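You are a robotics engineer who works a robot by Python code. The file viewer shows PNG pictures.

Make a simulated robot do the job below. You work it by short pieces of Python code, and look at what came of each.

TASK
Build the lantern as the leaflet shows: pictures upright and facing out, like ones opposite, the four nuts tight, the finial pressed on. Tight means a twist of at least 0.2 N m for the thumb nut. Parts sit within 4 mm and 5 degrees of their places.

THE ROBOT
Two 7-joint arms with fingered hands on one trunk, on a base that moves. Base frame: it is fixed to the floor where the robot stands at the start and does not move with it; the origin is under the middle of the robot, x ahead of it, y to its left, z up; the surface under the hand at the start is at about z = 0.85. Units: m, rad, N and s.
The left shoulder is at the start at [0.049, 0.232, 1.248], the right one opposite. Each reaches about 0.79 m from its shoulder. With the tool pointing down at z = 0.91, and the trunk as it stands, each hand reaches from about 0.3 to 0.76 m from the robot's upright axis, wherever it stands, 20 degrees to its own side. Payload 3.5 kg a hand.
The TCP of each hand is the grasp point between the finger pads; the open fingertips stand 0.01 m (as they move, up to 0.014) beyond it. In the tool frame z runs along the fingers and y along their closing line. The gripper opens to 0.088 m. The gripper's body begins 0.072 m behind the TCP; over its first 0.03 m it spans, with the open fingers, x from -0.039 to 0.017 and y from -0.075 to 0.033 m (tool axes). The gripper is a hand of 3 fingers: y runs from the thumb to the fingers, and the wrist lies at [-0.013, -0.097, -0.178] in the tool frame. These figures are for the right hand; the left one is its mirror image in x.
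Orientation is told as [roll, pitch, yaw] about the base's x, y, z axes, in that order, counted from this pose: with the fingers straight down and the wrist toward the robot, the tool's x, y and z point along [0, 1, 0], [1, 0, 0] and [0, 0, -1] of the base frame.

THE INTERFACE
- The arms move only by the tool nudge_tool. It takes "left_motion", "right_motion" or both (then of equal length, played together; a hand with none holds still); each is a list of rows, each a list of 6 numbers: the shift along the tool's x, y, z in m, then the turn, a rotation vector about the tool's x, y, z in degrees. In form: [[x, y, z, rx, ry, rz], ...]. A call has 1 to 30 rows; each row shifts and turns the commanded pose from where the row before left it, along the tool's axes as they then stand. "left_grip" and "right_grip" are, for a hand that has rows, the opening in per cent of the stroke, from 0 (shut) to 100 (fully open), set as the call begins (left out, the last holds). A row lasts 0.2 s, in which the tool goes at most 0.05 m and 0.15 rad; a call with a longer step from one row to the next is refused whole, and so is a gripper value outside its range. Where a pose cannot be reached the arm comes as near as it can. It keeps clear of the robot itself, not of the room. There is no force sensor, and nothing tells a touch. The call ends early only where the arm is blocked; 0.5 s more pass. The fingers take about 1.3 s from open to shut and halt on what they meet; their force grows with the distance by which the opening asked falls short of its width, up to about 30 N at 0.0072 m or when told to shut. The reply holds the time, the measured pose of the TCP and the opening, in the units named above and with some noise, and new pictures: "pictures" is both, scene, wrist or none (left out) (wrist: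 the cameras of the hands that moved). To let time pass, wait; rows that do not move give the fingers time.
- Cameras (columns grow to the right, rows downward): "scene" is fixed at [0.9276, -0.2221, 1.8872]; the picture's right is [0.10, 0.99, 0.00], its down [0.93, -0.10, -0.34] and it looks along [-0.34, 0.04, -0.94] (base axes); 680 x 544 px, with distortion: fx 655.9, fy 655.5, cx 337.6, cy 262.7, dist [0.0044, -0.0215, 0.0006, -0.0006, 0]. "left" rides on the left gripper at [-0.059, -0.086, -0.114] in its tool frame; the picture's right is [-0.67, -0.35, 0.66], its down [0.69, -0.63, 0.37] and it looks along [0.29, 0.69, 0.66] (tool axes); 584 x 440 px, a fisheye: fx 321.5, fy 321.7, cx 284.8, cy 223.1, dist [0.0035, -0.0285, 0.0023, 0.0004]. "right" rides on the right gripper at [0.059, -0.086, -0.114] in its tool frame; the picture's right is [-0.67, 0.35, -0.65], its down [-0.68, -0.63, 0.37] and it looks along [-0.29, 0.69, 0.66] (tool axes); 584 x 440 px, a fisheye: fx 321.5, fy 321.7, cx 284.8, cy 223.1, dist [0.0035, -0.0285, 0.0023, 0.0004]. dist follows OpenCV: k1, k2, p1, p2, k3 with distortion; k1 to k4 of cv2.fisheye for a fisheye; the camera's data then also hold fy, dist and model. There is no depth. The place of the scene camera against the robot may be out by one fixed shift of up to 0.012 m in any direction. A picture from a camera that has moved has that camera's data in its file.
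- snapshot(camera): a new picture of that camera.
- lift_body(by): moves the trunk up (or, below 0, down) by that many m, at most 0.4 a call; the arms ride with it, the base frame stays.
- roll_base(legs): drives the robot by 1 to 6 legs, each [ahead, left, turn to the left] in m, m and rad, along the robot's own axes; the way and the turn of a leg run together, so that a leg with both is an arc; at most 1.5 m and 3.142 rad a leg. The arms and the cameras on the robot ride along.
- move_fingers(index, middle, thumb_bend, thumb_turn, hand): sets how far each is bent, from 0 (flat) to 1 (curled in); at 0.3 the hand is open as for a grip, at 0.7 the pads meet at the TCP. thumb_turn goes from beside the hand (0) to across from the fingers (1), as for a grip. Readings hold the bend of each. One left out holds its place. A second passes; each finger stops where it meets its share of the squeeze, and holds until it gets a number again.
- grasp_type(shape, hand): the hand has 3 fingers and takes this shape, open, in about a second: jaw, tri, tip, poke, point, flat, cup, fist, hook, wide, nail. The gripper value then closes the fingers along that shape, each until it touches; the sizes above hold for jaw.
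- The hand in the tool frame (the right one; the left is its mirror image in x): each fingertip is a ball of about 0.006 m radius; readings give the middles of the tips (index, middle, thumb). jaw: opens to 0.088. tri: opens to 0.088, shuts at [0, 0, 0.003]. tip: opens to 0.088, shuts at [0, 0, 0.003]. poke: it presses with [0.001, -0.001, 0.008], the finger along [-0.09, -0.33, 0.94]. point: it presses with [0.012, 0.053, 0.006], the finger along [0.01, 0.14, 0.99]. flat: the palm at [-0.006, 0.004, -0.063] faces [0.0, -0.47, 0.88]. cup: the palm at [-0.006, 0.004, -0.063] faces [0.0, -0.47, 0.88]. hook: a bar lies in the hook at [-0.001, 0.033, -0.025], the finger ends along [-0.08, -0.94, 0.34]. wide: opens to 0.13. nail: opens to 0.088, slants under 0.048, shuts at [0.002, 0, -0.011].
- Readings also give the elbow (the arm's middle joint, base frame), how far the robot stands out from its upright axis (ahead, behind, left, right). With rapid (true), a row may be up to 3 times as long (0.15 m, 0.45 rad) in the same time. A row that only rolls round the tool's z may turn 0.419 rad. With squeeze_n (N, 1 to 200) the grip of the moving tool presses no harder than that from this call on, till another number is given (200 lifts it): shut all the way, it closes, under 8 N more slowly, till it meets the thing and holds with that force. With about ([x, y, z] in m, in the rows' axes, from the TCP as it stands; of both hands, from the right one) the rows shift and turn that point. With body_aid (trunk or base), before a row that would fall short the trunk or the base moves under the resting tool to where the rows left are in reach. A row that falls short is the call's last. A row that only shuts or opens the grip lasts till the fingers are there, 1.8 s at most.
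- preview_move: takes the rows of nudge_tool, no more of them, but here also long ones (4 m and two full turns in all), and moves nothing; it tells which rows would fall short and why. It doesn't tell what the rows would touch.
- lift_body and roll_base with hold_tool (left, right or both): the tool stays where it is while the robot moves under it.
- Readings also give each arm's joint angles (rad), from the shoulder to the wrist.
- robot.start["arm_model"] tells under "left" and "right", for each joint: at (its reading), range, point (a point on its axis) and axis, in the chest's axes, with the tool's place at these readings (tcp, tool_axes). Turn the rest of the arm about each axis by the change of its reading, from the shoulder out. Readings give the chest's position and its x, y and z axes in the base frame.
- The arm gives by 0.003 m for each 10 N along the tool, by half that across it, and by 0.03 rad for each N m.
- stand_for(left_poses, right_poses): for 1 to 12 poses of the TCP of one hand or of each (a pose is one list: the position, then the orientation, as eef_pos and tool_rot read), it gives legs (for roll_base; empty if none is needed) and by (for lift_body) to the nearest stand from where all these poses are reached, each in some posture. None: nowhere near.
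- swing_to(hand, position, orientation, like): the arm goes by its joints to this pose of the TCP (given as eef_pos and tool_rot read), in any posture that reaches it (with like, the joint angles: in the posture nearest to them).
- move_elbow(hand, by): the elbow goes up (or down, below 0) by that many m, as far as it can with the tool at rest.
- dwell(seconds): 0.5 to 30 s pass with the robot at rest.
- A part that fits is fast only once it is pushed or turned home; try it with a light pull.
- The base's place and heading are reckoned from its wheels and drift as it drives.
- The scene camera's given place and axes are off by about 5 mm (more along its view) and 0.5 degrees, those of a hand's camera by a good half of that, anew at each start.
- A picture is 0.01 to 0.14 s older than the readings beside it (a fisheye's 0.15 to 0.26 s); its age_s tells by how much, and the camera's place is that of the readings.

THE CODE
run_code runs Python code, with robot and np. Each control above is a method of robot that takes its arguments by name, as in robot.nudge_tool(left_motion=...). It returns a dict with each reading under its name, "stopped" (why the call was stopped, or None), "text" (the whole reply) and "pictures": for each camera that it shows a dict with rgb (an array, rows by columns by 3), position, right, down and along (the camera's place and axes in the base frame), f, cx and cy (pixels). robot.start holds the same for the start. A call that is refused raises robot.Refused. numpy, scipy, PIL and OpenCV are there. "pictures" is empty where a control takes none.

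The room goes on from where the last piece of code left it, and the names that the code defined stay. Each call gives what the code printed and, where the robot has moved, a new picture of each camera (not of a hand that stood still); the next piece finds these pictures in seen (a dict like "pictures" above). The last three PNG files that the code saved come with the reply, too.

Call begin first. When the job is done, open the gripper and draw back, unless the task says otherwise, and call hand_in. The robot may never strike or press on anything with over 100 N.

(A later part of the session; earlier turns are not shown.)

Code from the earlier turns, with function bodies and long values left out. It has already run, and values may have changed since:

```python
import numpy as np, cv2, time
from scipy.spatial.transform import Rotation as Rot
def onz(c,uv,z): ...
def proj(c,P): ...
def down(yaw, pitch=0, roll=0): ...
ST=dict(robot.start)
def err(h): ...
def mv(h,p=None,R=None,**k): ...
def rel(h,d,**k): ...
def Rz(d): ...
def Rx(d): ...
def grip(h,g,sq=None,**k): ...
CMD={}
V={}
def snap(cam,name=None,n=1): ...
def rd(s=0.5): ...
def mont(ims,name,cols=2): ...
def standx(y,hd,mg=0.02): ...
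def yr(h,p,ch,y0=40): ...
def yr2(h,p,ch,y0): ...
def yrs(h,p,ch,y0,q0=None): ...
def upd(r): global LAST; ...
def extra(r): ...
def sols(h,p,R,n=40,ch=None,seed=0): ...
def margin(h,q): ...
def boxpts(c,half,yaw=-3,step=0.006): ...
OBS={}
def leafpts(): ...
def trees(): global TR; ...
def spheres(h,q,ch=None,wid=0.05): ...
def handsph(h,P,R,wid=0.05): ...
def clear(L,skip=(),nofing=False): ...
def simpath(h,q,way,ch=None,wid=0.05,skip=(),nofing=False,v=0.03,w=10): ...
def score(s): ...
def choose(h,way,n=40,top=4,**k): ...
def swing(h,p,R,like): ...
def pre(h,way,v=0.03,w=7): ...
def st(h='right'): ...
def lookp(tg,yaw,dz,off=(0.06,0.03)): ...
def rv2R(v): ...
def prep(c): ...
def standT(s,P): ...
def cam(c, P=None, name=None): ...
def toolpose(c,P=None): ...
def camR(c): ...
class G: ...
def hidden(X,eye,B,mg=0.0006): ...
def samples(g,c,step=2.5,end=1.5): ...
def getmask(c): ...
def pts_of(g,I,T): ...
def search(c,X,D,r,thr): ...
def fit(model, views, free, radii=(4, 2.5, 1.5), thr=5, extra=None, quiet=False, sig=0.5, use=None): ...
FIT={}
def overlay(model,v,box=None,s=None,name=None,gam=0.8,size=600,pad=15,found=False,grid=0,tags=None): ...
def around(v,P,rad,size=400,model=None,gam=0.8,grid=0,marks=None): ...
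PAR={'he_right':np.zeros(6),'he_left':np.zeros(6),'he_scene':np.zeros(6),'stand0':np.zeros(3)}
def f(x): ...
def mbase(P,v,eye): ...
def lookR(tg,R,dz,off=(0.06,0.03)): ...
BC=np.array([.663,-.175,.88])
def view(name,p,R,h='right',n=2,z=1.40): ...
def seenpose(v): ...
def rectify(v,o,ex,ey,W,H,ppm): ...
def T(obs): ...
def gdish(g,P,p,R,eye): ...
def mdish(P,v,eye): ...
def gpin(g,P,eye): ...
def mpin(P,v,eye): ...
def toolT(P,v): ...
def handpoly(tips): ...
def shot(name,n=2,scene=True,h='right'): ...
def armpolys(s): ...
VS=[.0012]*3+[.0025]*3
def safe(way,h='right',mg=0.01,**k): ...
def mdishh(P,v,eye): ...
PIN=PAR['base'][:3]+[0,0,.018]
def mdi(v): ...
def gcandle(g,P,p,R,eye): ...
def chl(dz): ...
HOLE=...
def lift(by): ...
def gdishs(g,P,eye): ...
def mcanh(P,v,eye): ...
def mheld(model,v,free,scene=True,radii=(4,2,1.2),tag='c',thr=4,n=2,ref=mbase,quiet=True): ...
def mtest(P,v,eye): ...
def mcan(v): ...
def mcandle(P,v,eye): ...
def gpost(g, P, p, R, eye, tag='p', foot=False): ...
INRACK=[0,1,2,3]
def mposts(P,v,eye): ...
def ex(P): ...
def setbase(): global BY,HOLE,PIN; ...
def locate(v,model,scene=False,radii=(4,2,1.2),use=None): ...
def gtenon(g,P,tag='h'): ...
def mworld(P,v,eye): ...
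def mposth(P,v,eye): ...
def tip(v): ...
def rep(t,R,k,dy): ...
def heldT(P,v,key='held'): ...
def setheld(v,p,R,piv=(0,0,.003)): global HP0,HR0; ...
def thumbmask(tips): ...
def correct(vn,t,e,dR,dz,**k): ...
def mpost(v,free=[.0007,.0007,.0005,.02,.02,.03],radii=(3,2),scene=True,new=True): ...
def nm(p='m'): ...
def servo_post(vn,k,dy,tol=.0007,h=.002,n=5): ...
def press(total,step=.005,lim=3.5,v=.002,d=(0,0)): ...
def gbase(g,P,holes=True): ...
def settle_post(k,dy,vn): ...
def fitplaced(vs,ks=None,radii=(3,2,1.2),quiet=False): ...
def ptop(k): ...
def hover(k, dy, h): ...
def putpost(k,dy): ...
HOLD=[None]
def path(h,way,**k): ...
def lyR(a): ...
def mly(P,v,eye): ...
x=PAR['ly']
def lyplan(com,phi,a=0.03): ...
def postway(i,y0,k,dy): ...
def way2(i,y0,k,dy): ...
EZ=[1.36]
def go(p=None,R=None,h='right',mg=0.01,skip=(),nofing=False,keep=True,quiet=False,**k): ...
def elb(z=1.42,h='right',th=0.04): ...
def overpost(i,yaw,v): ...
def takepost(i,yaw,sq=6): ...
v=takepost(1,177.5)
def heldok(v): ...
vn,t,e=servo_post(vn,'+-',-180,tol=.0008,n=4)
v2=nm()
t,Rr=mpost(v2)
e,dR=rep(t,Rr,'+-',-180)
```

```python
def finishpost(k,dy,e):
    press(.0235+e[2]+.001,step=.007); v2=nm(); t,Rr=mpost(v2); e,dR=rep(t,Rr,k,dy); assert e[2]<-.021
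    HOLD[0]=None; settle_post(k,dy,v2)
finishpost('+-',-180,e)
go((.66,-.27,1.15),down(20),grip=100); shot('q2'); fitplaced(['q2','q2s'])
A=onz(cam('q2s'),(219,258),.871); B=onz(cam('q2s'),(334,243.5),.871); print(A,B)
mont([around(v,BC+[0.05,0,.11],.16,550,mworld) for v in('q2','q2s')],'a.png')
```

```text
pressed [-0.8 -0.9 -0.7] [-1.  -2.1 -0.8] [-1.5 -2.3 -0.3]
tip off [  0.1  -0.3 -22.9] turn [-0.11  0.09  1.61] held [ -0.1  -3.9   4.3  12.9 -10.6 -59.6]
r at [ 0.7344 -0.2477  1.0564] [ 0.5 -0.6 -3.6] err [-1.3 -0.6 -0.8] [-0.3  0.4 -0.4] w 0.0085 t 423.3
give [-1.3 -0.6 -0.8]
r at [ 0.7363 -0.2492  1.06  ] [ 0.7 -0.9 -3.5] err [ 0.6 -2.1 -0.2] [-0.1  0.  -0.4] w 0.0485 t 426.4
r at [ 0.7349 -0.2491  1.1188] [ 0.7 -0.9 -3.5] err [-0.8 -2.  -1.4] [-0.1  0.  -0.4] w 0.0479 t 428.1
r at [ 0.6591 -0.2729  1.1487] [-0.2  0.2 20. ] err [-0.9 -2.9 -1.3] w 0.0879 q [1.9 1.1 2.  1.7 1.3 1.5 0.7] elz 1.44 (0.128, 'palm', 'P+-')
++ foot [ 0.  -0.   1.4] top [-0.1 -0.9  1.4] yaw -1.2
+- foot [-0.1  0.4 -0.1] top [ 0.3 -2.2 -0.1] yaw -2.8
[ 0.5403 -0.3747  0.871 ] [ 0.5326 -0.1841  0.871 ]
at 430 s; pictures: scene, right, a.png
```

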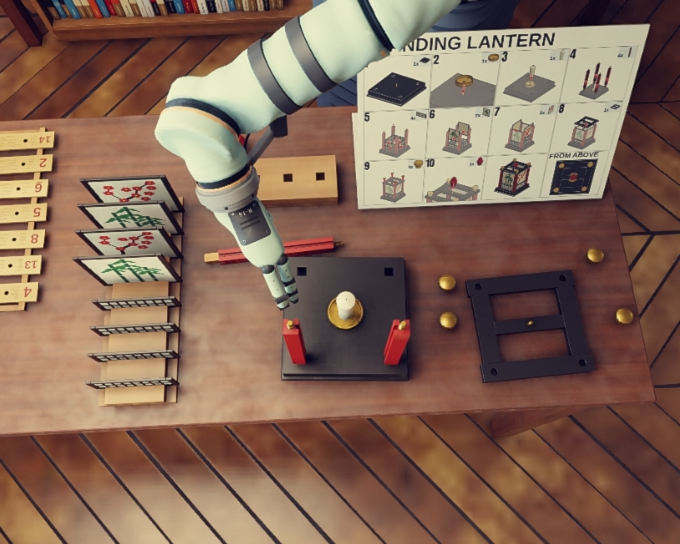

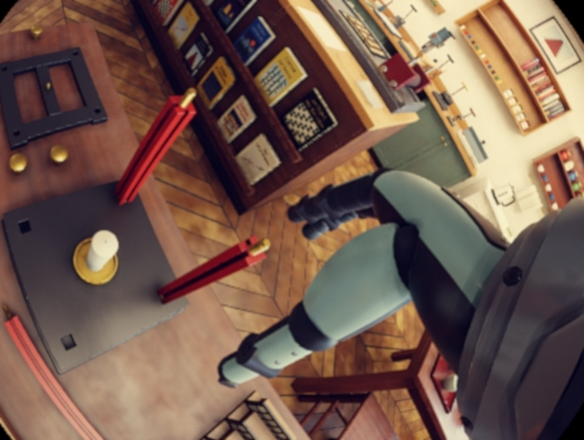

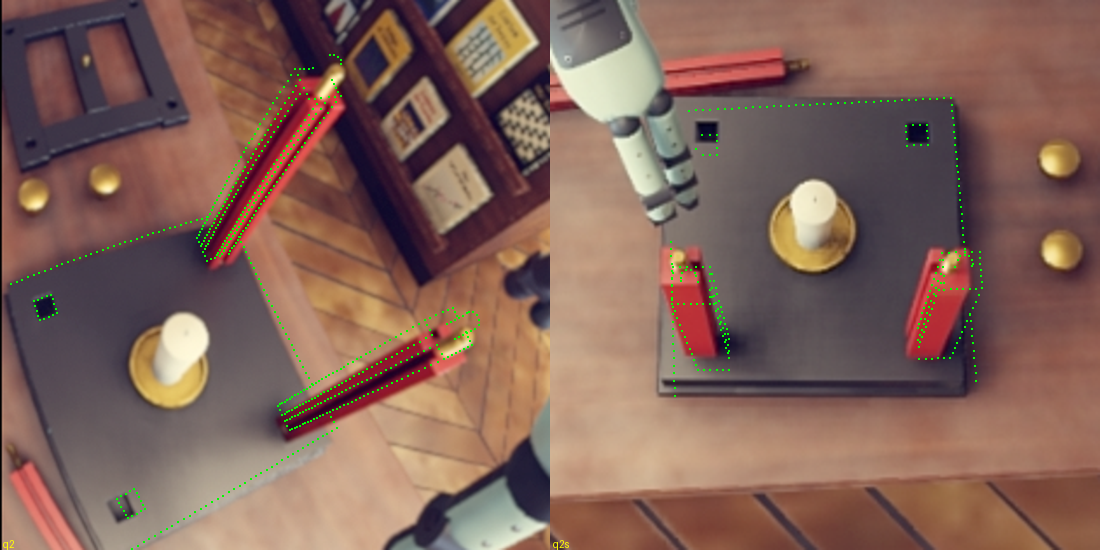

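```python
def baseT(P): b=P['base']; return b[:3],rv2R([0,0,b[3]])
SG={'--':(-1,-1),'-+':(-1,1),'+-':(1,-1),'++':(1,1)}
PLACED={'++':-90,'+-':-180}
for k in PLACED: PAR['P'+k]=np.zeros(6)
def postT(P,k):
    b,Rb=baseT(P); x=P['P'+k]; return b+Rb@(np.r_[np.array(SG[k])*.07,0]+x[:3]),Rb@rv2R([x[3],x[4],0])@Rz(PLACED[k])@rv2R([0,0,x[5]])
def ptop(k): p,R=postT(PAR,k); return p+R[:,2]*.19
def mworld(P,v,eye):
    g=mposts(P,v,eye); g.at(P['base'][:3],np.eye(3)); g.occ((0,0,.04),(.015,.015,.04)); g.occ((0,0,.006),(.028,.028,.006))
    for k in PLACED: gpost(g,P,*postT(P,k),eye,tag='q')
    return g
def setobs():
    setbase(); OBS['base']=boxpts(PAR['base'][:3]-[0,0,.0175],(.098,.098,.0175),BY); OBS['candle']=boxpts(np.r_[PIN[:2],.925],(.012,.012,.04))
    for k in PLACED: OBS['P'+k]=np.r_[boxpts(HOLE[k]+[0,0,.095],(.01,.01,.095),BY),boxpts(HOLE[k]+[0,0,.199],(.004,.004,.009))]
    trees()
def fitplaced(vs,radii=(3,2,1.2),quiet=False,bs=.002):
    fr={'P'+k:[.0003,.0003,.0007,.02,.02,.02] for k in PLACED}; fr.update({'v_'+v:VS for v in vs if V[v]['cam']!='scene'}); fr['base']=[bs,bs,0,bs*8]
    fit(mworld,vs,fr,radii=radii,quiet=True,use=lambda v,t:t[:1] in 'qhr'); setobs()
    if not quiet:
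        print('base',PAR['base'][:2]*1000,BY.round(2))
        for k in PLACED: x=PAR['P'+k]; print(k,'foot',(x[:3]*1000).round(1),'top',((ptop(k)-HOLE[k]-[0,0,.19])*1000).round(1),'yaw',np.degrees(x[5]).round(1))
def settle_post(k,dy,vn):
    t,Rr=tip(vn); lean=Rr[:,2][:2]*.1
    rel('right',(-lean[0],-lean[1],-.002),v=.0015,quiet=True); print('give',err('right')[0].round(1))
    rel('right',(0,0,.002),v=.002,quiet=True); grip('right',50); snap('scene',nm()); rel('right',(0,0,.06),v=.01)
    PLACED[k]=dy; PAR['P'+k]=np.zeros(6); setobs()
a=onz(cam('q2s'),(300.5,271.3),.8854); b=onz(cam('q2s'),(388,271.6),.8854); yaw=np.arctan2(-(b-a)[0],(b-a)[1]); print(a,b,yaw)
PAR['base']=np.r_[((a+b)/2+rv2R([0,0,yaw])@[.07,0,0])[:2],PAR['base'][2],yaw]; PAR['v_q2']=np.zeros(6)
fitplaced(['q2','q2s'],bs=.003)
shot('q3'); fitplaced(['q3','q3s'])
mont([around(v,BC+[0.05,0,.11],.16,550,mworld) for v in('q3','q3s')],'a.png')
```

```text
[ 0.5809 -0.2426  0.8854] [ 0.5947 -0.1024  0.8854] -0.09754331530632093
base [ 657.1037 -178.5649] -5.69
++ foot [0.1 0.  0.3] top [-0.3  0.3  0.3] yaw 0.6
+- foot [0.  0.1 0.5] top [-0.7 -0.   0.5] yaw -0.3
base [ 657.1215 -178.5691] -5.7
++ foot [0.1 0.  0.7] top [-0.3  0.3  0.7] yaw 0.9
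+- foot [0.1 0.3 0.7] top [-0.7 -0.   0.7] yaw -0.4
at 430 s; pictures: scene, a.png
```

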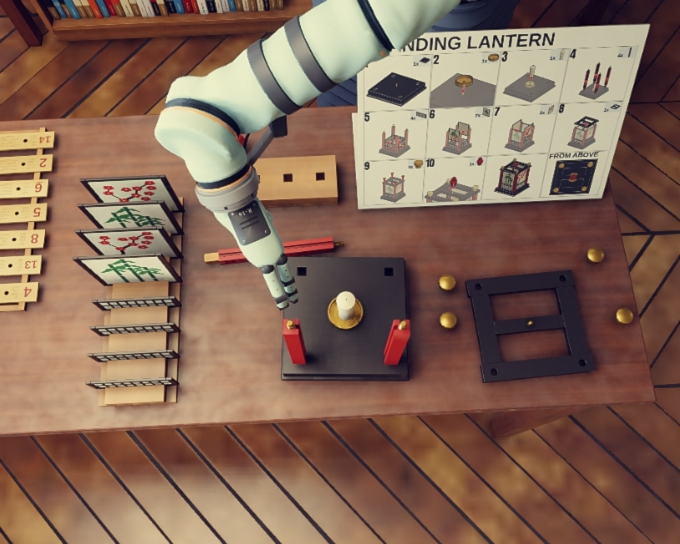

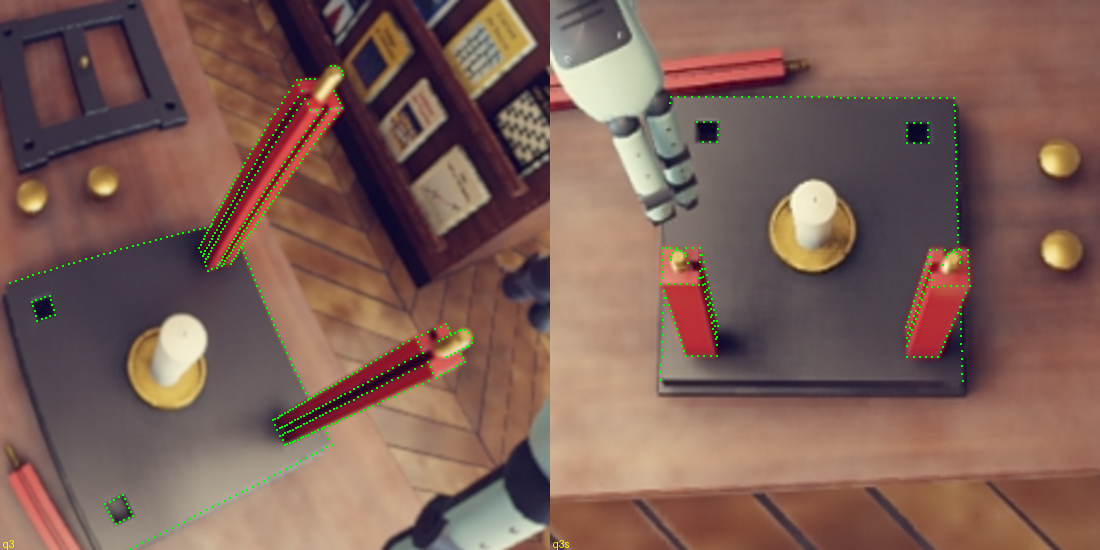

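```python
PAR['ly']=np.array([.5385,-.3747,.8605,.04]); V['q3s']['polys']=V['q3s']['polys']
fit(mly,['q3','q3s'],{'ly':[.003,.003,0,.03]},use=lambda v,t:t[:1]=='l')
for com in((.51,-.285),(.50,-.30)):
  for phi in(20,28):
    for dz in(-.02,-.07):
        print(com,phi,dz); choose('right',lyplan(com,phi),40,2,ch=chl(dz),wid=.035,nofing=True)
print(ST['chest position'])
```

```text
ly [ 534.6 -376.   860.5   30.9] +- [0.2 0.2 0.  1.6]
{'q3': (221, 0.33), 'q3s': (117, 0.31)}
(0.51, -0.285) 20 -0.02
0.66 [ 2.33  1.1   1.97  2.39  2.17  1.04 -0.03] [ 0.45 -0.08  1.49] {'mm': 0.03, 'm6': 1.46, 'n6': 0.69, 'cl': (0.03, 'cam', 'leaf'), 'ez': 1.32, 'qend': array([2.94, 2.04, 1.94, 1.69, 1.26, 1.35, 0.98])}
0.2 [-1.11  0.71  1.09  2.42  1.26 -1.68  1.04] [ 0.18 -0.39  1.21] {'mm': 0.04, 'm6': 1.68, 'n6': 1.15, 'cl': (0.03, 'cam', 'leaf'), 'ez': 1.01, 'qend': array([-0.39,  0.23,  0.99,  1.83,  1.86, -1.16,  0.57])}
(0.51, -0.285) 20 -0.07
0.66 [2.51 0.97 1.79 2.41 2.04 0.89 0.13] [ 0.41 -0.06  1.48] {'mm': 0.03, 'm6': 1.51, 'n6': 0.59, 'cl': (0.03, 'cam', 'leaf'), 'ez': 1.32, 'qend': array([2.93, 1.87, 1.91, 1.83, 1.28, 1.41, 0.99])}
-0.1 [-1.12  0.76  1.29  2.43  1.49 -1.83  1.08] [ 0.19 -0.4   1.17] {'mm': 0.03, 'm6': 1.83, 'n6': 1.31, 'cl': (0.022, 'fore', 'post1'), 'ez': 0.95, 'qend': array([-0.34,  0.23,  1.1 ,  1.95,  1.82, -1.31,  0.79])}
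(0.51, -0.285) 28 -0.02
0.4 [ 2.51  1.14  2.    2.44  2.56  0.95 -0.44] [ 0.43 -0.1   1.51] {'mm': 0.03, 'm6': 1.32, 'n6': 0.61, 'cl': (0.017, 'cam', 'leaf'), 'ez': 1.3, 'qend': array([2.94, 1.96, 1.94, 1.77, 1.37, 1.22, 0.92])}
0.4 [ 2.13  0.98  2.1   2.45  2.32  1.13 -0.09] [ 0.47 -0.03  1.46] {'mm': 0.03, 'm6': 1.32, 'n6': 0.61, 'cl': (0.017, 'cam', 'leaf'), 'ez': 1.3, 'qend': array([2.94, 1.96, 1.94, 1.77, 1.37, 1.22, 0.92])}
(0.51, -0.285) 28 -0.07
0.4 [2.28 0.87 1.91 2.47 2.16 1.01 0.06] [ 0.43 -0.01  1.45] {'mm': 0.03, 'm6': 1.36, 'n6': 0.53, 'cl': (0.017, 'cam', 'leaf'), 'ez': 1.31, 'qend': array([2.92, 1.78, 1.93, 1.9 , 1.38, 1.27, 0.95])}
0.4 [ 2.68  0.99  1.85  2.46  2.5   0.76 -0.33] [ 0.39 -0.09  1.5 ] {'mm': 0.03, 'm6': 1.36, 'n6': 0.53, 'cl': (0.017, 'cam', 'leaf'), 'ez': 1.31, 'qend': array([2.92, 1.78, 1.93, 1.9 , 1.38, 1.27, 0.95])}
(0.5, -0.3) 20 -0.02
0.86 [ 2.24  1.12  1.95  2.39  2.07  1.15 -0.  ] [ 0.46 -0.08  1.48] {'mm': 0.03, 'm6': 1.46, 'n6': 0.83, 'cl': (0.041, 'fore', 'post1'), 'ez': 1.32, 'qend': array([2.94, 2.04, 1.94, 1.69, 1.26, 1.35, 0.98])}
0.24 [-1.12  0.64  1.12  2.42  1.27 -1.65  0.96] [ 0.16 -0.39  1.2 ] {'mm': 0.03, 'm6': 1.65, 'n6': 1.13, 'cl': (0.034, 'fore', 'post1'), 'ez': 1.0, 'qend': array([-0.38,  0.22,  1.01,  1.83,  1.86, -1.18,  0.58])}
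(0.5, -0.3) 20 -0.07
0.86 [2.4  0.99 1.76 2.4  1.92 1.04 0.16] [ 0.43 -0.06  1.46] {'mm': 0.03, 'm6': 1.51, 'n6': 0.78, 'cl': (0.042, 'palm', 'candle'), 'ez': 1.32, 'qend': array([2.93, 1.87, 1.91, 1.83, 1.28, 1.41, 0.99])}
-0.08 [-1.12  0.69  1.32  2.43  1.5  -1.81  1.  ] [ 0.17 -0.39  1.16] {'mm': 0.03, 'm6': 1.83, 'n6': 1.32, 'cl': (0.023, 'fore', 'post1'), 'ez': 0.95, 'qend': array([-0.32,  0.23,  1.12,  1.95,  1.82, -1.33,  0.8 ])}
(0.5, -0.3) 28 -0.02
0.7 [ 2.43  1.15  1.97  2.44  2.42  1.02 -0.36] [ 0.44 -0.1   1.5 ] {'mm': 0.03, 'm6': 1.32, 'n6': 0.63, 'cl': (0.032, 'cam', 'leaf'), 'ez': 1.3, 'qend': array([2.94, 1.96, 1.94, 1.77, 1.37, 1.22, 0.92])}
0.7 [ 2.14  1.05  2.06  2.44  2.27  1.17 -0.14] [ 0.47 -0.05  1.46] {'mm': 0.03, 'm6': 1.32, 'n6': 0.63, 'cl': (0.032, 'cam', 'leaf'), 'ez': 1.3, 'qend': array([2.94, 1.96, 1.94, 1.77, 1.37, 1.22, 0.92])}
(0.5, -0.3) 28 -0.07
0.7 [ 2.32  0.94  1.85  2.46  2.13  1.03 -0.  ] [ 0.43 -0.03  1.45] {'mm': 0.03, 'm6': 1.36, 'n6': 0.57, 'cl': (0.032, 'cam', 'leaf'), 'ez': 1.31, 'qend': array([2.92, 1.78, 1.93, 1.9 , 1.38, 1.27, 0.95])}
0.7 [ 2.61  1.    1.8   2.46  2.34  0.84 -0.23] [ 0.4  -0.08  1.49] {'mm': 0.03, 'm6': 1.36, 'n6': 0.57, 'cl': (0.032, 'cam', 'leaf'), 'ez': 1.31, 'qend': array([2.92, 1.78, 1.93, 1.9 , 1.38, 1.27, 0.95])}
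[-0.0024, 0.0348, 1.2944]
at 430 s; pictures: none, as the robot has not moved
```

```python
for com in((.505,-.29),(.505,-.275)):
  for phi in(0,8):
    for dz in(-.02,-.07,-.11):
        print(com,phi,dz); choose('right',lyplan(com,phi),40,1,ch=chl(dz),wid=.035,nofing=True)
```

```text
(0.505, -0.29) 0 -0.02
0.0 [2.69 1.28 1.65 2.22 1.67 1.01 0.35] [ 0.41 -0.16  1.51] {'mm': 0.03, 'm6': 1.79, 'n6': 0.88, 'cl': (-0.003, 'fore', 'post1'), 'ez': 1.26, 'qend': array([2.94, 2.26, 1.97, 1.45, 1.02, 1.66, 1.11])}
(0.505, -0.29) 0 -0.07
0.26 [2.34 1.11 1.67 2.24 1.43 1.36 0.5 ] [ 0.44 -0.08  1.45] {'mm': 0.16, 'm6': 1.89, 'n6': 0.98, 'cl': (-0.003, 'fore', 'post1'), 'ez': 1.26, 'qend': array([2.81, 2.09, 2.07, 1.64, 1.05, 1.69, 1.08])}
(0.505, -0.29) 0 -0.11
0.0 [2.93 1.   1.46 2.23 1.33 0.83 0.75] [ 0.34 -0.13  1.48] {'mm': 0.03, 'm6': 1.88, 'n6': 0.73, 'cl': (-0.003, 'fore', 'post1'), 'ez': 1.26, 'qend': array([2.94, 1.94, 1.9 , 1.76, 1.09, 1.76, 1.06])}
(0.505, -0.29) 8 -0.02
0.5 [2.7  1.23 1.7  2.3  1.91 0.91 0.14] [ 0.41 -0.15  1.52] {'mm': 0.03, 'm6': 1.66, 'n6': 0.83, 'cl': (0.022, 'fore', 'post1'), 'ez': 1.29, 'qend': array([2.94, 2.17, 1.95, 1.55, 1.11, 1.55, 1.06])}
(0.505, -0.29) 8 -0.07
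0.5 [2.45 1.05 1.68 2.31 1.63 1.12 0.4 ] [ 0.42 -0.08  1.47] {'mm': 0.03, 'm6': 1.71, 'n6': 0.99, 'cl': (0.022, 'fore', 'post1'), 'ez': 1.29, 'qend': array([2.94, 1.99, 1.91, 1.71, 1.15, 1.6 , 1.04])}
(0.505, -0.29) 8 -0.11
0.5 [2.11 0.94 1.63 2.3  1.4  1.54 0.5 ] [ 0.46 -0.02  1.38] {'mm': 0.03, 'm6': 1.96, 'n6': 1.3, 'cl': (0.022, 'fore', 'post1'), 'ez': 1.28, 'qend': array([2.57, 1.84, 2.21, 1.84, 1.15, 1.69, 1.03])}
(0.505, -0.275) 0 -0.02
0.28 [ 2.37  1.21  1.82  2.27 -0.82 -1.23 -2.11] [ 0.45 -0.11  1.49] {'mm': 0.03, 'm6': 1.79, 'n6': 0.8, 'cl': (0.011, 'fore', 'post1'), 'ez': 1.26, 'qend': array([ 2.94,  2.26,  1.97,  1.45, -1.12, -1.66, -1.02])}
(0.505, -0.275) 0 -0.07
0.3 [2.93 1.09 1.54 2.28 1.57 0.79 0.53] [ 0.36 -0.15  1.51] {'mm': 0.03, 'm6': 1.84, 'n6': 0.71, 'cl': (0.012, 'fore', 'post1'), 'ez': 1.26, 'qend': array([2.94, 2.08, 1.93, 1.63, 1.07, 1.72, 1.07])}
(0.505, -0.275) 0 -0.11
0.3 [2.93 0.97 1.5  2.27 1.38 0.79 0.75] [ 0.34 -0.13  1.49] {'mm': 0.03, 'm6': 1.88, 'n6': 0.7, 'cl': (0.012, 'fore', 'post1'), 'ez': 1.26, 'qend': array([2.94, 1.94, 1.9 , 1.76, 1.09, 1.76, 1.06])}
(0.505, -0.275) 8 -0.02
0.7 [2.6  1.2  1.78 2.34 1.93 0.96 0.14] [ 0.42 -0.13  1.52] {'mm': 0.03, 'm6': 1.66, 'n6': 0.89, 'cl': (0.032, 'palm', 'candle'), 'ez': 1.29, 'qend': array([2.94, 2.17, 1.95, 1.55, 1.11, 1.55, 1.06])}
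(0.505, -0.275) 8 -0.07
0.7 [2.31 0.99 1.74 2.36 1.63 1.24 0.41] [ 0.44 -0.05  1.45] {'mm': 0.03, 'm6': 1.71, 'n6': 1.02, 'cl': (0.032, 'palm', 'candle'), 'ez': 1.29, 'qend': array([2.94, 1.99, 1.91, 1.71, 1.15, 1.6 , 1.04])}
(0.505, -0.275) 8 -0.11
0.7 [ 2.94  0.91  1.57  2.34 -1.19 -0.63 -2.25] [ 0.33 -0.12  1.49] {'mm': 0.03, 'm6': 1.75, 'n6': 0.63, 'cl': (0.032, 'palm', 'candle'), 'ez': 1.29, 'qend': array([ 2.87,  1.86,  1.94,  1.82, -0.99, -1.65, -1.1 ])}
at 430 s; pictures: none, as the robot has not moved
```

```python
def lygrip(s,phi):
    x=PAR['ly']; Rg=rv2R([0,0,x[3]])@Rx(-phi)@down(0); c=x[:3]+lyR(x[3])@np.array([0,0,s]); c[2]=.861; return c-Rg@np.array([0,-.0015,.003]),Rg
pg,Rg=lygrip(.068,20); print(pg)
go((.56,-.30,1.22),down(0),grip=40); lift(-.08); elb(1.45); go(pg+[0.01,0,.2],Rg); elb(1.45); go(pg+[0,0,.05],Rg); p,_=locate('x6',mly); d=p-CMD['right'][0]
print(clear(handsph('right',pg,Rg,.036)))
go(pg-d,Rg,v=.006,mg=.002); p,_=locate('x7',mly); print((p-pg)*1000)
overlay(mly,'x7',(120,120,420,420),size=600).save('a.png')
```

```text
[ 0.5339 -0.307   0.8638]
r at [ 0.5592 -0.3008  1.2213] [-0.2  0.1 -0.1] err [-0.8 -0.8  1.3] w 0.0344 q [2.1 1.  1.6 2.  1.3 1.6 0.8] elz 1.48 (9, '', '')
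lift None {} [0.006, 0.0465, 1.2176]
r at [ 0.5429 -0.3087  1.0618] [-20.3   0.2   1.5] err [-1.  -1.7 -2. ] w 0.0344 q [2.2 1.  1.8 2.3 1.8 1.2 0.3] elz 1.4 (0.092, 'upper', 'leaf')
r at [ 0.5304 -0.3092  0.9138] [-20.3   0.2   1.4] err [-3.5 -2.2 -0. ] w 0.0344 q [ 2.2  1.5  2.3  2.1  2.4  1.1 -0.4] elz 1.35 (0.04, 'fore', 'post1')
x6 seen-cmd [-3.8 -1.6  1.5] [-0.27  0.18 -0.38] fit 541 0.27
(0.014, 'fing', 'base')
r at [ 0.5369 -0.305   0.8634] [-20.3   0.    1.5] err [-0.9  0.4  1. ] w 0.0344 q [ 2.4  1.8  2.2  2.   2.5  1.  -0.7] elz 1.32 (0.04, 'palm', 'base')
x7 seen-cmd [-1.6  0.6  1.6] [-0.31  0.16 -0.48] fit 487 0.32
[2.2673 2.1335 0.1353]
at 444 s; pictures: scene, right, left, a.png
```

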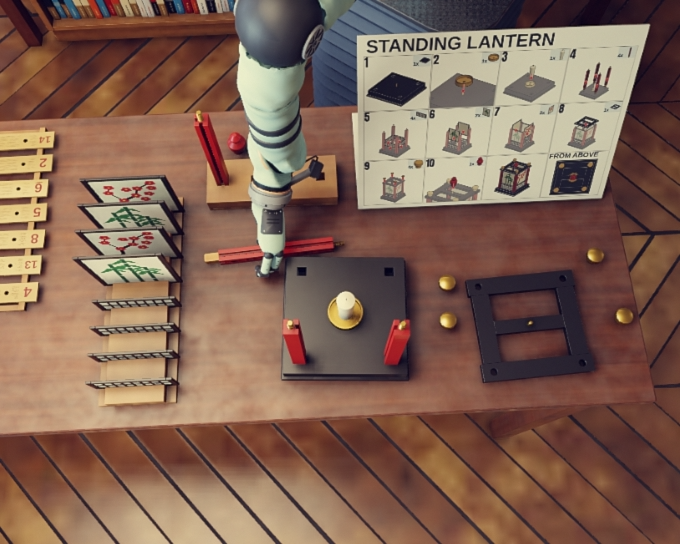

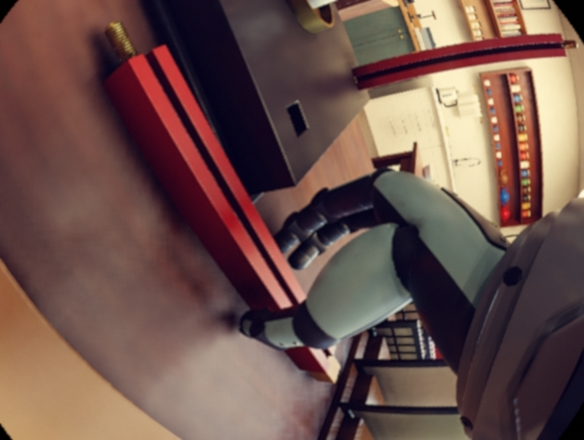

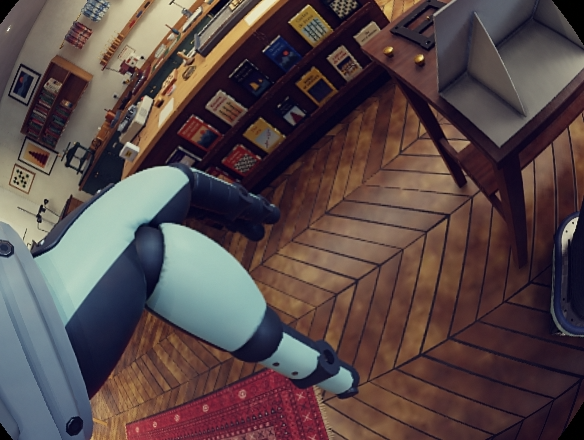

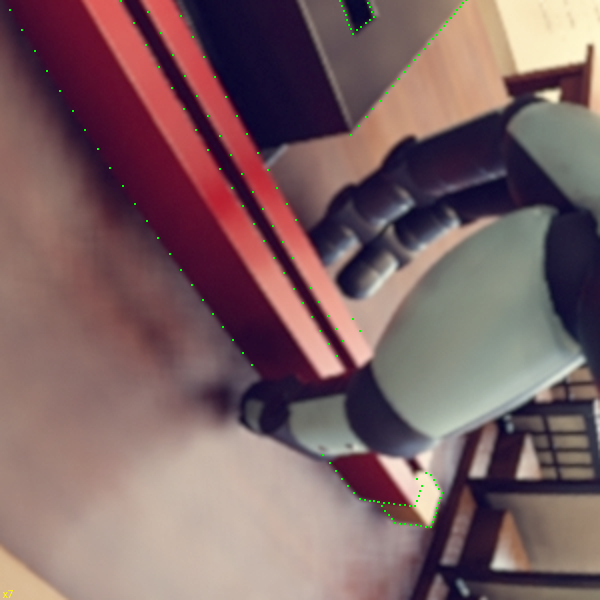

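```python
rel('right',(-.002,-.002,0),v=.002,quiet=True); grip('right',0,sq=3); rd(1); print(ST['right_fingertips'])
rel('right',(-.027,0,0),v=.003); grip('right',42); rel('right',(0,0,.04),v=.008); st()
PAR['ly'][0]-=.027
pg,Rg=lygrip(.103,8); go(pg+[0,0,.04],Rg); shot('x8'); fit(mworld,['x8'],{'v_x8':VS},quiet=True); fit(mly,['x8','x8s'],{'ly':[.004,.003,0,.05]},radii=(8,5,3,1.5),use=lambda v,t:t[:1]=='l')
mont([overlay(mly,'x8',(60,60,420,420),size=550),overlay(mly,'x8s',(190,200,360,300),size=700)],'a.png')
```

```text
r at [ 0.5344 -0.3077  0.8639] [-20.3   0.    1.4] err [-1.4 -0.3  1.5] [-0.3 -0.  -0.3] w 0.0143 t 446.1
[[0.0075, 0.0134, 0.0039], [-0.0073, 0.0139, 0.0037], [-0.0005, -0.0158, 0.0034]]
r at [ 0.5096 -0.307   0.8642] [-20.2  -0.1   1.4] err [0.8 0.4 1.8] [-0.2 -0.1 -0.3] w 0.0143 t 449.2
r at [ 0.5078 -0.3092  0.8629] [-20.2   0.1   1.4] err [-1.  -1.8  0.5] [-0.2  0.1 -0.3] w 0.038 t 450.9
r at [ 0.5085 -0.3094  0.9019] [-20.2   0.2   1.6] err [-0.3 -2.  -0.5] [-0.2  0.2 -0.2] w 0.0353 t 452.4
   q [ 2.41  1.66  2.12  2.16  2.39  1.1  -0.55] elbow [ 0.46 -0.21  1.35] clear (0.027, 'thumb', 'rack')
r at [ 0.5047 -0.2738  0.9027] [-8.1  0.5  1.5] err [-1.2 -1.2 -1.3] w 0.0353 q [ 2.5  1.6  2.1  2.2  2.2  1.1 -0.3] elz 1.36 (0.035, 'fore', 'post1')
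ly [ 507.7 -376.4  860.5   28.7] +- [0.1 0.1 0.  0.9]
{'x8': (168, 0.32), 'x8s': (188, 0.54)}
at 454 s; pictures: scene, right, a.png
```

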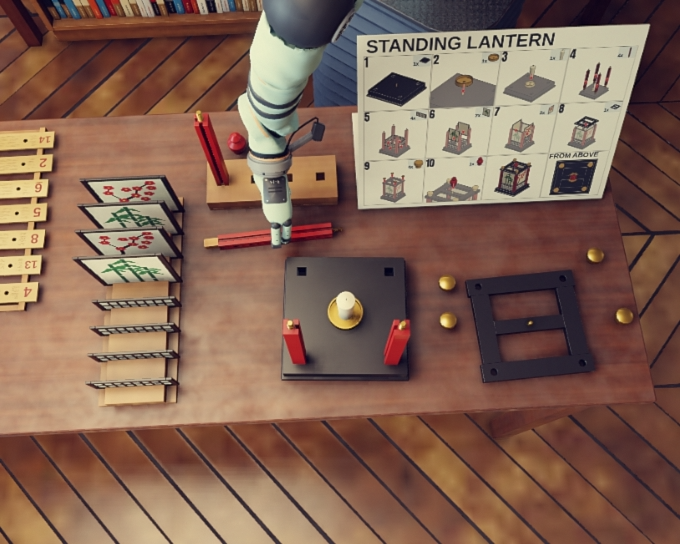

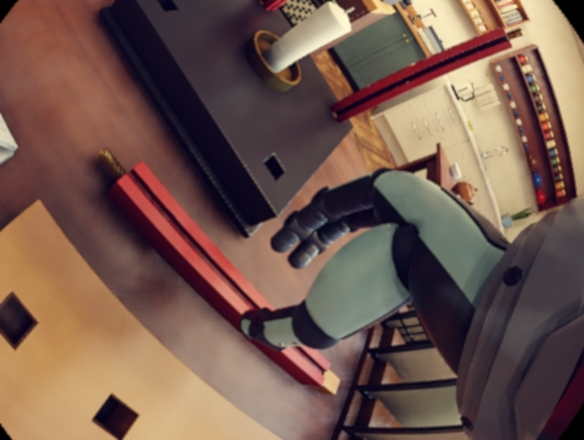

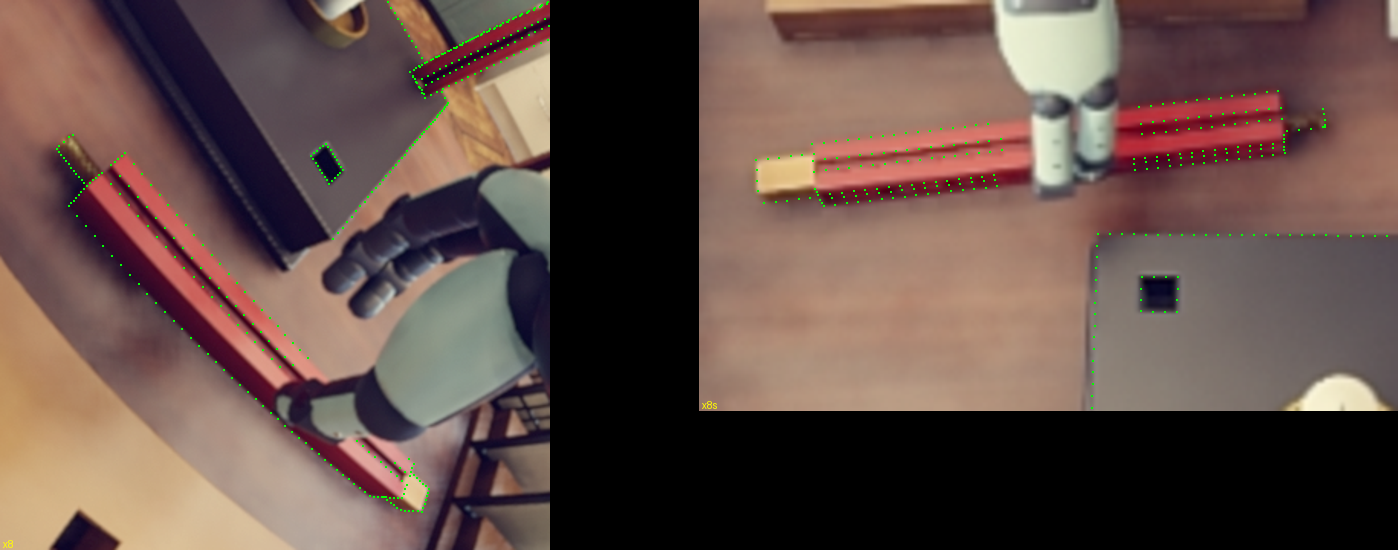

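```python
pg,Rg=lygrip(.103,8); p,_=seenpose('x8'); d=p-CMD['right'][0]; print(d*1000)
go(pg-d*.7,Rg,v=.006,mg=.002); p,_=locate('x9',mly); print((p-pg)*1000)
if np.abs(p-pg)[[0,2]].max()>.001: rel('right',(pg-p)*[.9,0,.9],v=.002); p,_=locate('x9',mly); print((p-pg)*1000)
x=PAR['ly']; tp,tR=seenpose('x9'); Ro=lyR(x[3]); HR0=tR.T@Ro; HP0=np.array([0,0,-.103]); PAR['held']=np.r_[tR.T@(x[:3]+Ro[:,2]*.103-tp),0,0,0]; print(PAR['held'])
grip('right',0,sq=6); rd(1); print(ST['right_fingertips']); HOLD[0]=.005
rel('right',(0,0,.015),v=.003); rd(2); print(ST['right_fingertips'])
vn=nm(); t,Rr=mpost(vn,[.001,.001,.001,.05,.05,.03],(6,4,2)); print(t,Rr[:,2],PAR['held']*1000)
mont([overlay(mposth,vn,(60,60,420,420),size=550),overlay(mposth,vn+'s',(190,200,360,300),size=700)],'a.png')
```

```text
[-2.3451 -1.7843 -0.5046]
Traceback (most recent call last):
  File "code82", line 3, in <module>
    go(pg-d*.7,Rg,v=.006,mg=.002); p,_=locate('x9',mly); print((p-pg)*1000)
    ~~^^^^^^^^^^^^^^^^^^^^^^^^^^^
  File "code73", line 6, in go
    safe([(p,R)],h,mg,skip=skip,nofing=nofing)
    ~~~~^^^^^^^^^^^^^^^^^^^^^^^^^^^^^^^^^^^^^^
AssertionError: {'mm': 0.39, 'm6': 1.04, 'n6': 1.02, 'cl': (0.001, 'fing', 'base'), 'ez': 1.33, 'qend': array([ 2.47,  1.8 ,  2.16,  2.07,  2.27,  1.02, -0.41])}
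at 454 s; pictures: none, as the robot has not moved
```

```python
grip('right',34,quiet=True); go(pg-d*.7,Rg,v=.006,mg=.002); p,_=locate('x9',mly); print((p-pg)*1000)
if np.abs(p-pg)[[0,2]].max()>.001: rel('right',(pg-p)*[.9,0,.9],v=.002); p,_=locate('x9',mly); print((p-pg)*1000)
x=PAR['ly']; tp,tR=seenpose('x9'); Ro=lyR(x[3]); HR0=tR.T@Ro; HP0=np.array([0,0,-.103]); PAR['held']=np.r_[tR.T@(x[:3]+Ro[:,2]*.103-tp),0,0,0]; print(PAR['held'])
grip('right',0,sq=6); rd(1); print(ST['right_fingertips']); HOLD[0]=.005
rel('right',(0,0,.015),v=.003); rd(2); print(ST['right_fingertips'])
vn=nm(); t,Rr=mpost(vn,[.001,.001,.001,.05,.05,.03],(6,4,2)); print(t,Rr[:,2],PAR['held']*1000)
mont([overlay(mposth,vn,(60,60,420,420),size=550),overlay(mposth,vn+'s',(190,200,360,300),size=700)],'a.png')
```

```text
r at [ 0.5071 -0.2731  0.8629] [-8.2 -0.1  1.5] err [-0.7 -1.4 -1.4] w 0.0313 q [ 2.5  1.8  2.1  2.1  2.3  1.  -0.4] elz 1.32 (0.035, 'fore', 'post1')
x9 seen-cmd [-2.8 -1.7 -0.4] [-0.23  0.03 -0.23] fit 468 0.29
[-1.1098 -0.4258 -0.0622]
r at [ 0.5075 -0.2734  0.8627] [-8.3  0.   1.4] err [-1.3 -1.7 -1.7] [-0.3 -0.  -0.2] w 0.0313 t 457.6
x9 seen-cmd [-2.3 -2.  -0.7] [-0.18  0.03 -0.21] fit 481 0.29
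[ 0.347  -0.7784 -0.2662]
[ 0.0008 -0.0018  0.0031  0.      0.      0.    ]
r at [ 0.5072 -0.2731  0.8629] [-8.1  0.   1.5] err [-1.6 -1.4 -1.5] [-0.1 -0.  -0.2] w 0.0163 t 459.6
[[0.0071, 0.0139, 0.0032], [-0.0067, 0.0131, 0.0033], [0.0003, -0.014, 0.0022]]
r at [ 0.5074 -0.2721  0.8787] [-8.2  0.   1.5] err [-1.4 -0.4 -0.7] [-0.2 -0.  -0.1] w 0.0173 t 461.9
[[0.0071, 0.0139, 0.0032], [-0.0067, 0.0131, 0.0033], [0.0006, -0.015, 0.0019]]
[ 0.5054 -0.3995  0.8763] [-0.0021  0.9999 -0.0115] [  0.9759  -1.666    4.4478  32.562  -10.3742  22.1164]
at 464 s; pictures: scene, right, a.png
```

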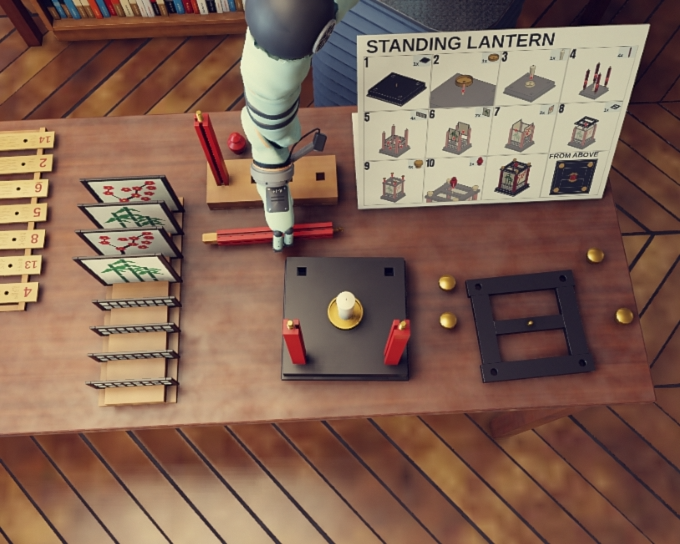

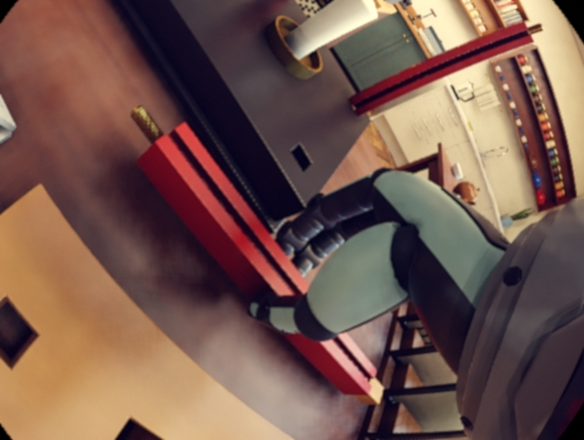

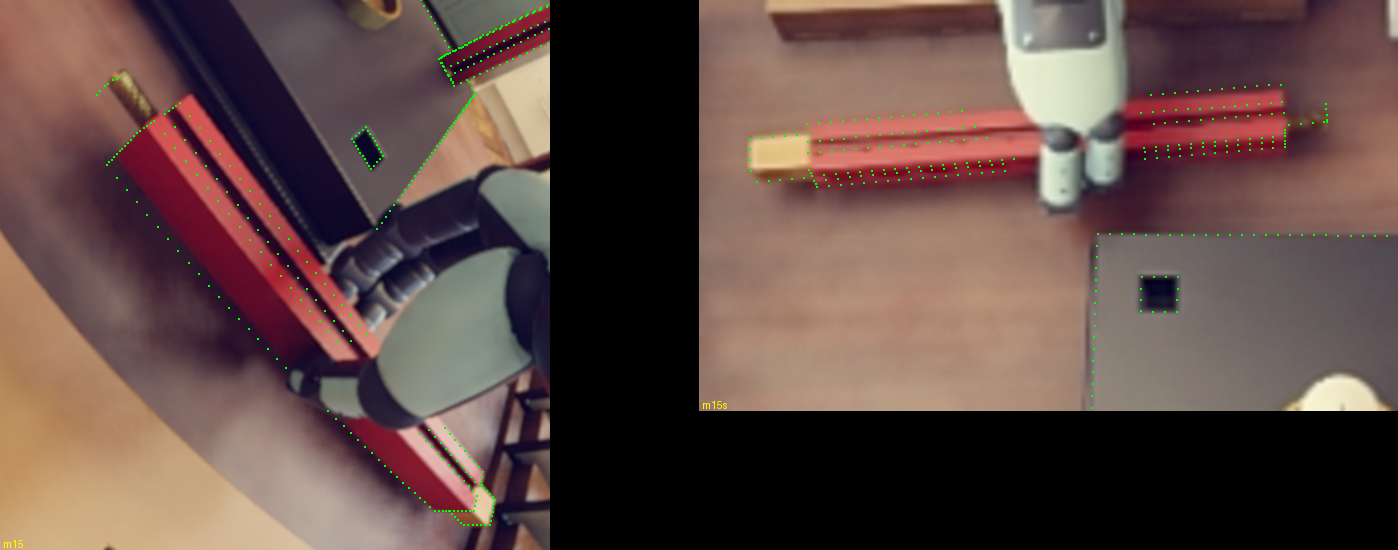

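```python
def support(model,vs,use):
    tot=0;n=0
    for v in vs:
        c=cam(v); g=model(PAR,v,c['position']); I,T=samples(g,c)
        m=np.array([use(v,g.E[i][4]) for i in I],bool); I,T=I[m],T[m]
        if len(I)==0: continue
        X,D=pts_of(g,I,T); q,nn,ok,b=search(c,X,D,1.5,3); r=np.linalg.norm(q-proj(c,X),axis=1)
        tot+=(ok*np.minimum(b,20)/20*np.exp(-r**2/.8)).sum(); n+=len(I)
    return tot/max(n,1)
def multifit(model,vs,key,spread,free,use,n=14,radii=(6,3,1.5),seed=0,quiet=False):
    x0=PAR[key].copy(); rng=np.random.default_rng(seed); out=[]
    for i in range(n):
        PAR[key]=x0+(i>0)*rng.normal(size=len(x0))*np.array(spread)
        try: fit(model,vs,{key:free},radii=radii,use=use,quiet=True,thr=4)
        except Exception as ex: continue
        out.append((support(model,vs,use),PAR[key].copy()))
    out.sort(key=lambda o:-o[0]); PAR[key]=out[0][1]
    if not quiet:
        for s,x in out[:3]: print(round(s,3),(x*1000).round(1))
    return out[0][0]
isH=lambda v,t:t[:1]=='h'
multifit(mposth,[vn,vn+'s'],'held',[.001,.001,.001,.06,.04,.02],[.002,.002,.002,.1,.05,.03],isH)
mont([overlay(mposth,vn,(60,60,420,420),size=550),overlay(mposth,vn+'s',(190,200,360,300),size=700)],'a.png')
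```

```text
0.63 [ 1.  -0.5  2.9  4.8  2.  41.7]
0.616 [ 1.1 -0.5  3.  29.   0.1 38.3]
0.613 [ 0.9 -0.9  2.4 -4.5  6.2 39.4]
at 464 s; pictures: a.png
```

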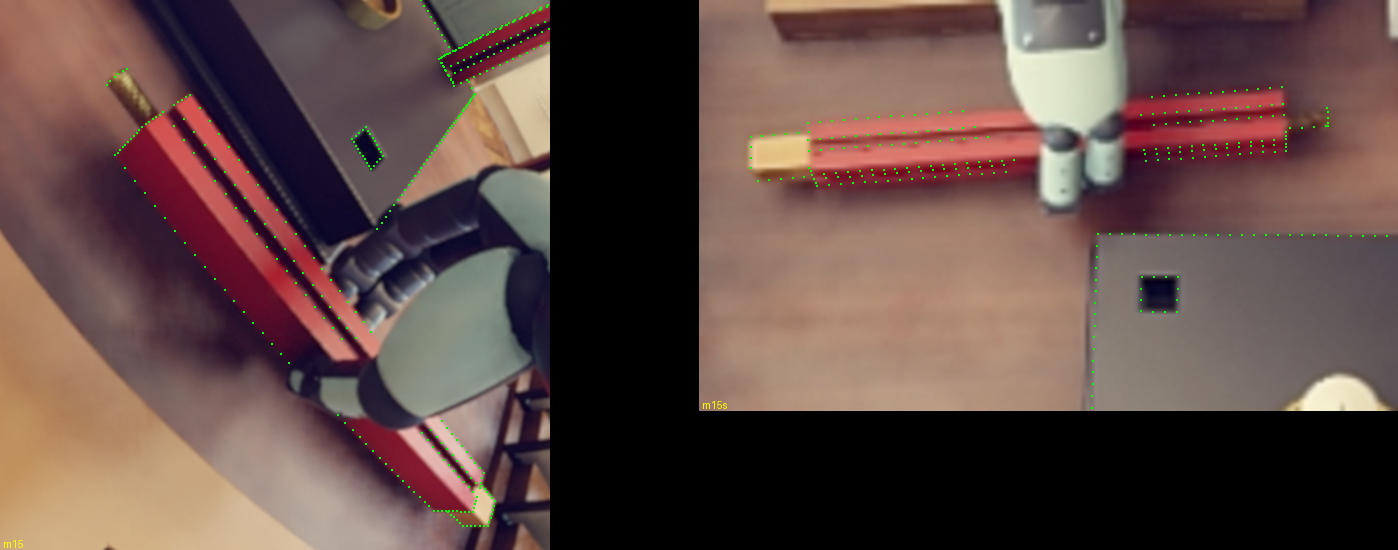

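```python
HS=[]
_hs=handsph
def handsph(h,P,R,wid=0.05):
    L=_hs(h,P,R,wid)
    if h=='right': L+=[(P+R@np.array(t),r,'held') for t,r in HS]
    return L
Ro=rv2R(PAR['held'][3:])@HR0; o=PAR['held'][:3]+Ro@HP0; HS[:]=[(o+Ro[:,2]*s,.012) for s in np.linspace(-.012,.2,16)]
pp,Rp=hover('-+',0,.05); Rg=CMD['right'][1]; Rm=Rot.from_matrix([Rg,Rp]).mean().as_matrix(); p0=CMD['right'][0]
way=[(p0+[0,0,.1],Rg),(np.array([.53,-.24,1.06]),Rm),(np.array([.56,-.16,1.08]),Rp),(pp,Rp)]
q=np.array(ST['right_joint angles'])
for w in way: s=simpath('right',q,[w],wid=.015); print(s); q=s['qend']
pre('right',way+[(pp-[0,0,.075],Rp)])
go(*way[0],v=.012); go(*way[1],v=.012,w=4); print(ST['right_fingertips']); go(*way[2],v=.012,w=4); print(ST['right_fingertips']); go(*way[3],v=.012)
vn=nm(); shot(vn)
```

```text
{'mm': 0.23, 'm6': 1.08, 'n6': 1.06, 'cl': (0.028, 'fing', 'base'), 'ez': 1.36, 'qend': array([ 2.51,  1.37,  1.89,  2.29,  2.  ,  1.08, -0.  ])}
{'mm': 0.13, 'm6': 1.58, 'n6': 1.11, 'cl': (0.04, 'wrist', 'post1'), 'ez': 1.42, 'qend': array([2.84, 1.44, 1.47, 2.  , 1.09, 1.58, 0.78])}
{'mm': 0.03, 'm6': 2.1, 'n6': 1.68, 'cl': (-0.009, 'fore', 'post1'), 'ez': 1.36, 'qend': array([2.94, 1.71, 1.62, 1.9 , 0.9 , 2.1 , 0.89])}
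{'mm': 0.03, 'm6': 2.0, 'n6': 1.8, 'cl': (0.01, 'fore', 'post1'), 'ez': 1.35, 'qend': array([2.94, 1.73, 1.84, 1.91, 1.11, 1.8 , 0.98])}
every row is in reach
r at [ 0.508  -0.2712  0.9791] [-8.2  0.   1.5] err [-0.8  0.5 -0.3] w 0.0156 q [ 2.5  1.4  1.9  2.3  2.   1.1 -0. ] elz 1.41 (0.037, 'held', 'pan2')
r at [ 0.5286 -0.2399  1.0591] [36.8 -2.3 -1.9] err [-1.4  0.1 -0.9] w 0.0157 q [2.6 1.4 1.6 2.  1.1 1.7 0.7] elz 1.41 (0.038, 'wrist', 'post1')
[[0.0071, 0.0139, 0.0032], [-0.0077, 0.0128, 0.0042], [-0.0002, -0.0152, 0.0024]]
Traceback (most recent call last):
  File "code85", line 14, in <module>
    go(*way[0],v=.012); go(*way[1],v=.012,w=4); print(ST['right_fingertips']); go(*way[2],v=.012,w=4); print(ST['right_fingertips']); go(*way[3],v=.012)
                                                                               ~~^^^^^^^^^^^^^^^^^^^^
  File "code73", line 6, in go
    safe([(p,R)],h,mg,skip=skip,nofing=nofing)
    ~~~~^^^^^^^^^^^^^^^^^^^^^^^^^^^^^^^^^^^^^^
AssertionError: {'mm': 0.1, 'm6': 2.12, 'n6': 1.82, 'cl': (-0.01, 'fore', 'post1'), 'ez': 1.36, 'qend': array([2.87, 1.7 , 1.68, 1.9 , 0.89, 2.12, 0.87])}
at 470 s; pictures: scene, right
```

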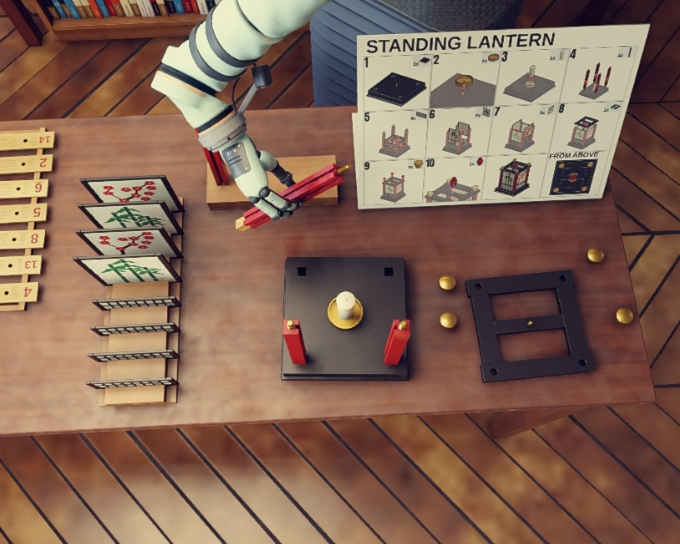

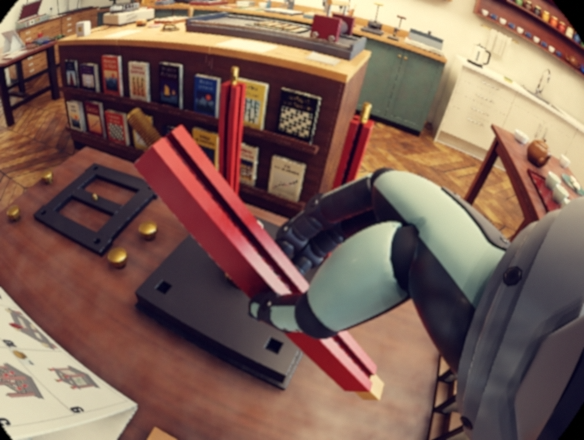

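```python
way=[(np.array([.58,-.125,1.08]),Rm),(pp+[0,0,.015],Rp)]
q=np.array(ST['right_joint angles'])
for w in way: s=simpath('right',q,[w],wid=.015); print(s); q=s['qend']
go(*way[0],v=.012,w=4); go(*way[1],v=.012,w=4); go(pp-[0,0,.025],Rp,v=.008,mg=.003); print(ST['right_fingertips'])
vn=nm(); shot(vn); fit(mposth,[vn],{'v_'+vn:VS},quiet=True,use=lambda v,t:t[:1]!='h'); V[vn]['polys']=thumbmask(V[vn]['tips'])
multifit(mposth,[vn,vn+'s'],'held',[.0005,.0005,.0005,.04,.04,.02],[.001,.001,.001,.1,.05,.03],isH,n=8); t,Rr=tip(vn); e,dR=rep(t,Rr,'-+',0)
mont([overlay(mposth,vn,(60,60,440,440),size=600),around(vn+'s',t+[0,0,.08],.09,600,mposth)],'a.png')
```

```text
{'mm': 0.31, 'm6': 1.67, 'n6': 1.48, 'cl': (0.055, 'wrist', 'post1'), 'ez': 1.42, 'qend': array([2.54, 1.14, 1.94, 2.21, 1.39, 1.48, 0.89])}
{'mm': 0.2, 'm6': 1.88, 'n6': 1.56, 'cl': (0.052, 'fore', 'post1'), 'ez': 1.37, 'qend': array([2.76, 1.67, 1.96, 1.94, 1.1 , 1.88, 0.97])}
r at [ 0.579  -0.1262  1.0798] [36.7 -2.5 -1.8] err [-1.  -1.2 -0.2] w 0.0146 q [2.5 1.1 1.9 2.2 1.4 1.5 0.9] elz 1.45 (0.068, 'held', 'candle')
r at [ 0.5949 -0.1054  1.0758] [81.6 -2.2 -5.9] err [ 0.3 -0.4 -0.5] w 0.0172 q [2.7 1.7 2.  2.  1.1 1.9 0.9] elz 1.37 (0.049, 'fore', 'post1')
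r at [ 0.5946 -0.1058  1.0364] [81.6 -2.2 -5.9] err [ 0.  -0.8  0.1] w 0.016 q [2.7 1.8 2.1 1.9 1.1 1.8 0.9] elz 1.33 (0.027, 'held', 'base')
[[0.0069, 0.0141, 0.0029], [-0.0081, 0.013, 0.0037], [-0.0002, -0.015, 0.0023]]
0.339 [ -0.1  -0.8   3.1  41.8 -21.1  26.9]
0.328 [  0.2  -0.5   3.6 -28.1 -20.2  37. ]
0.327 [  0.   -0.8   2.9  -9.8 -19.3  34. ]
tip off [-0.7 -3.8 23.3] turn [-1.63 -0.36  1.86] held [ -0.1  -0.8   3.1  41.8 -21.1  26.9]
at 480 s; pictures: scene, right, a.png
```

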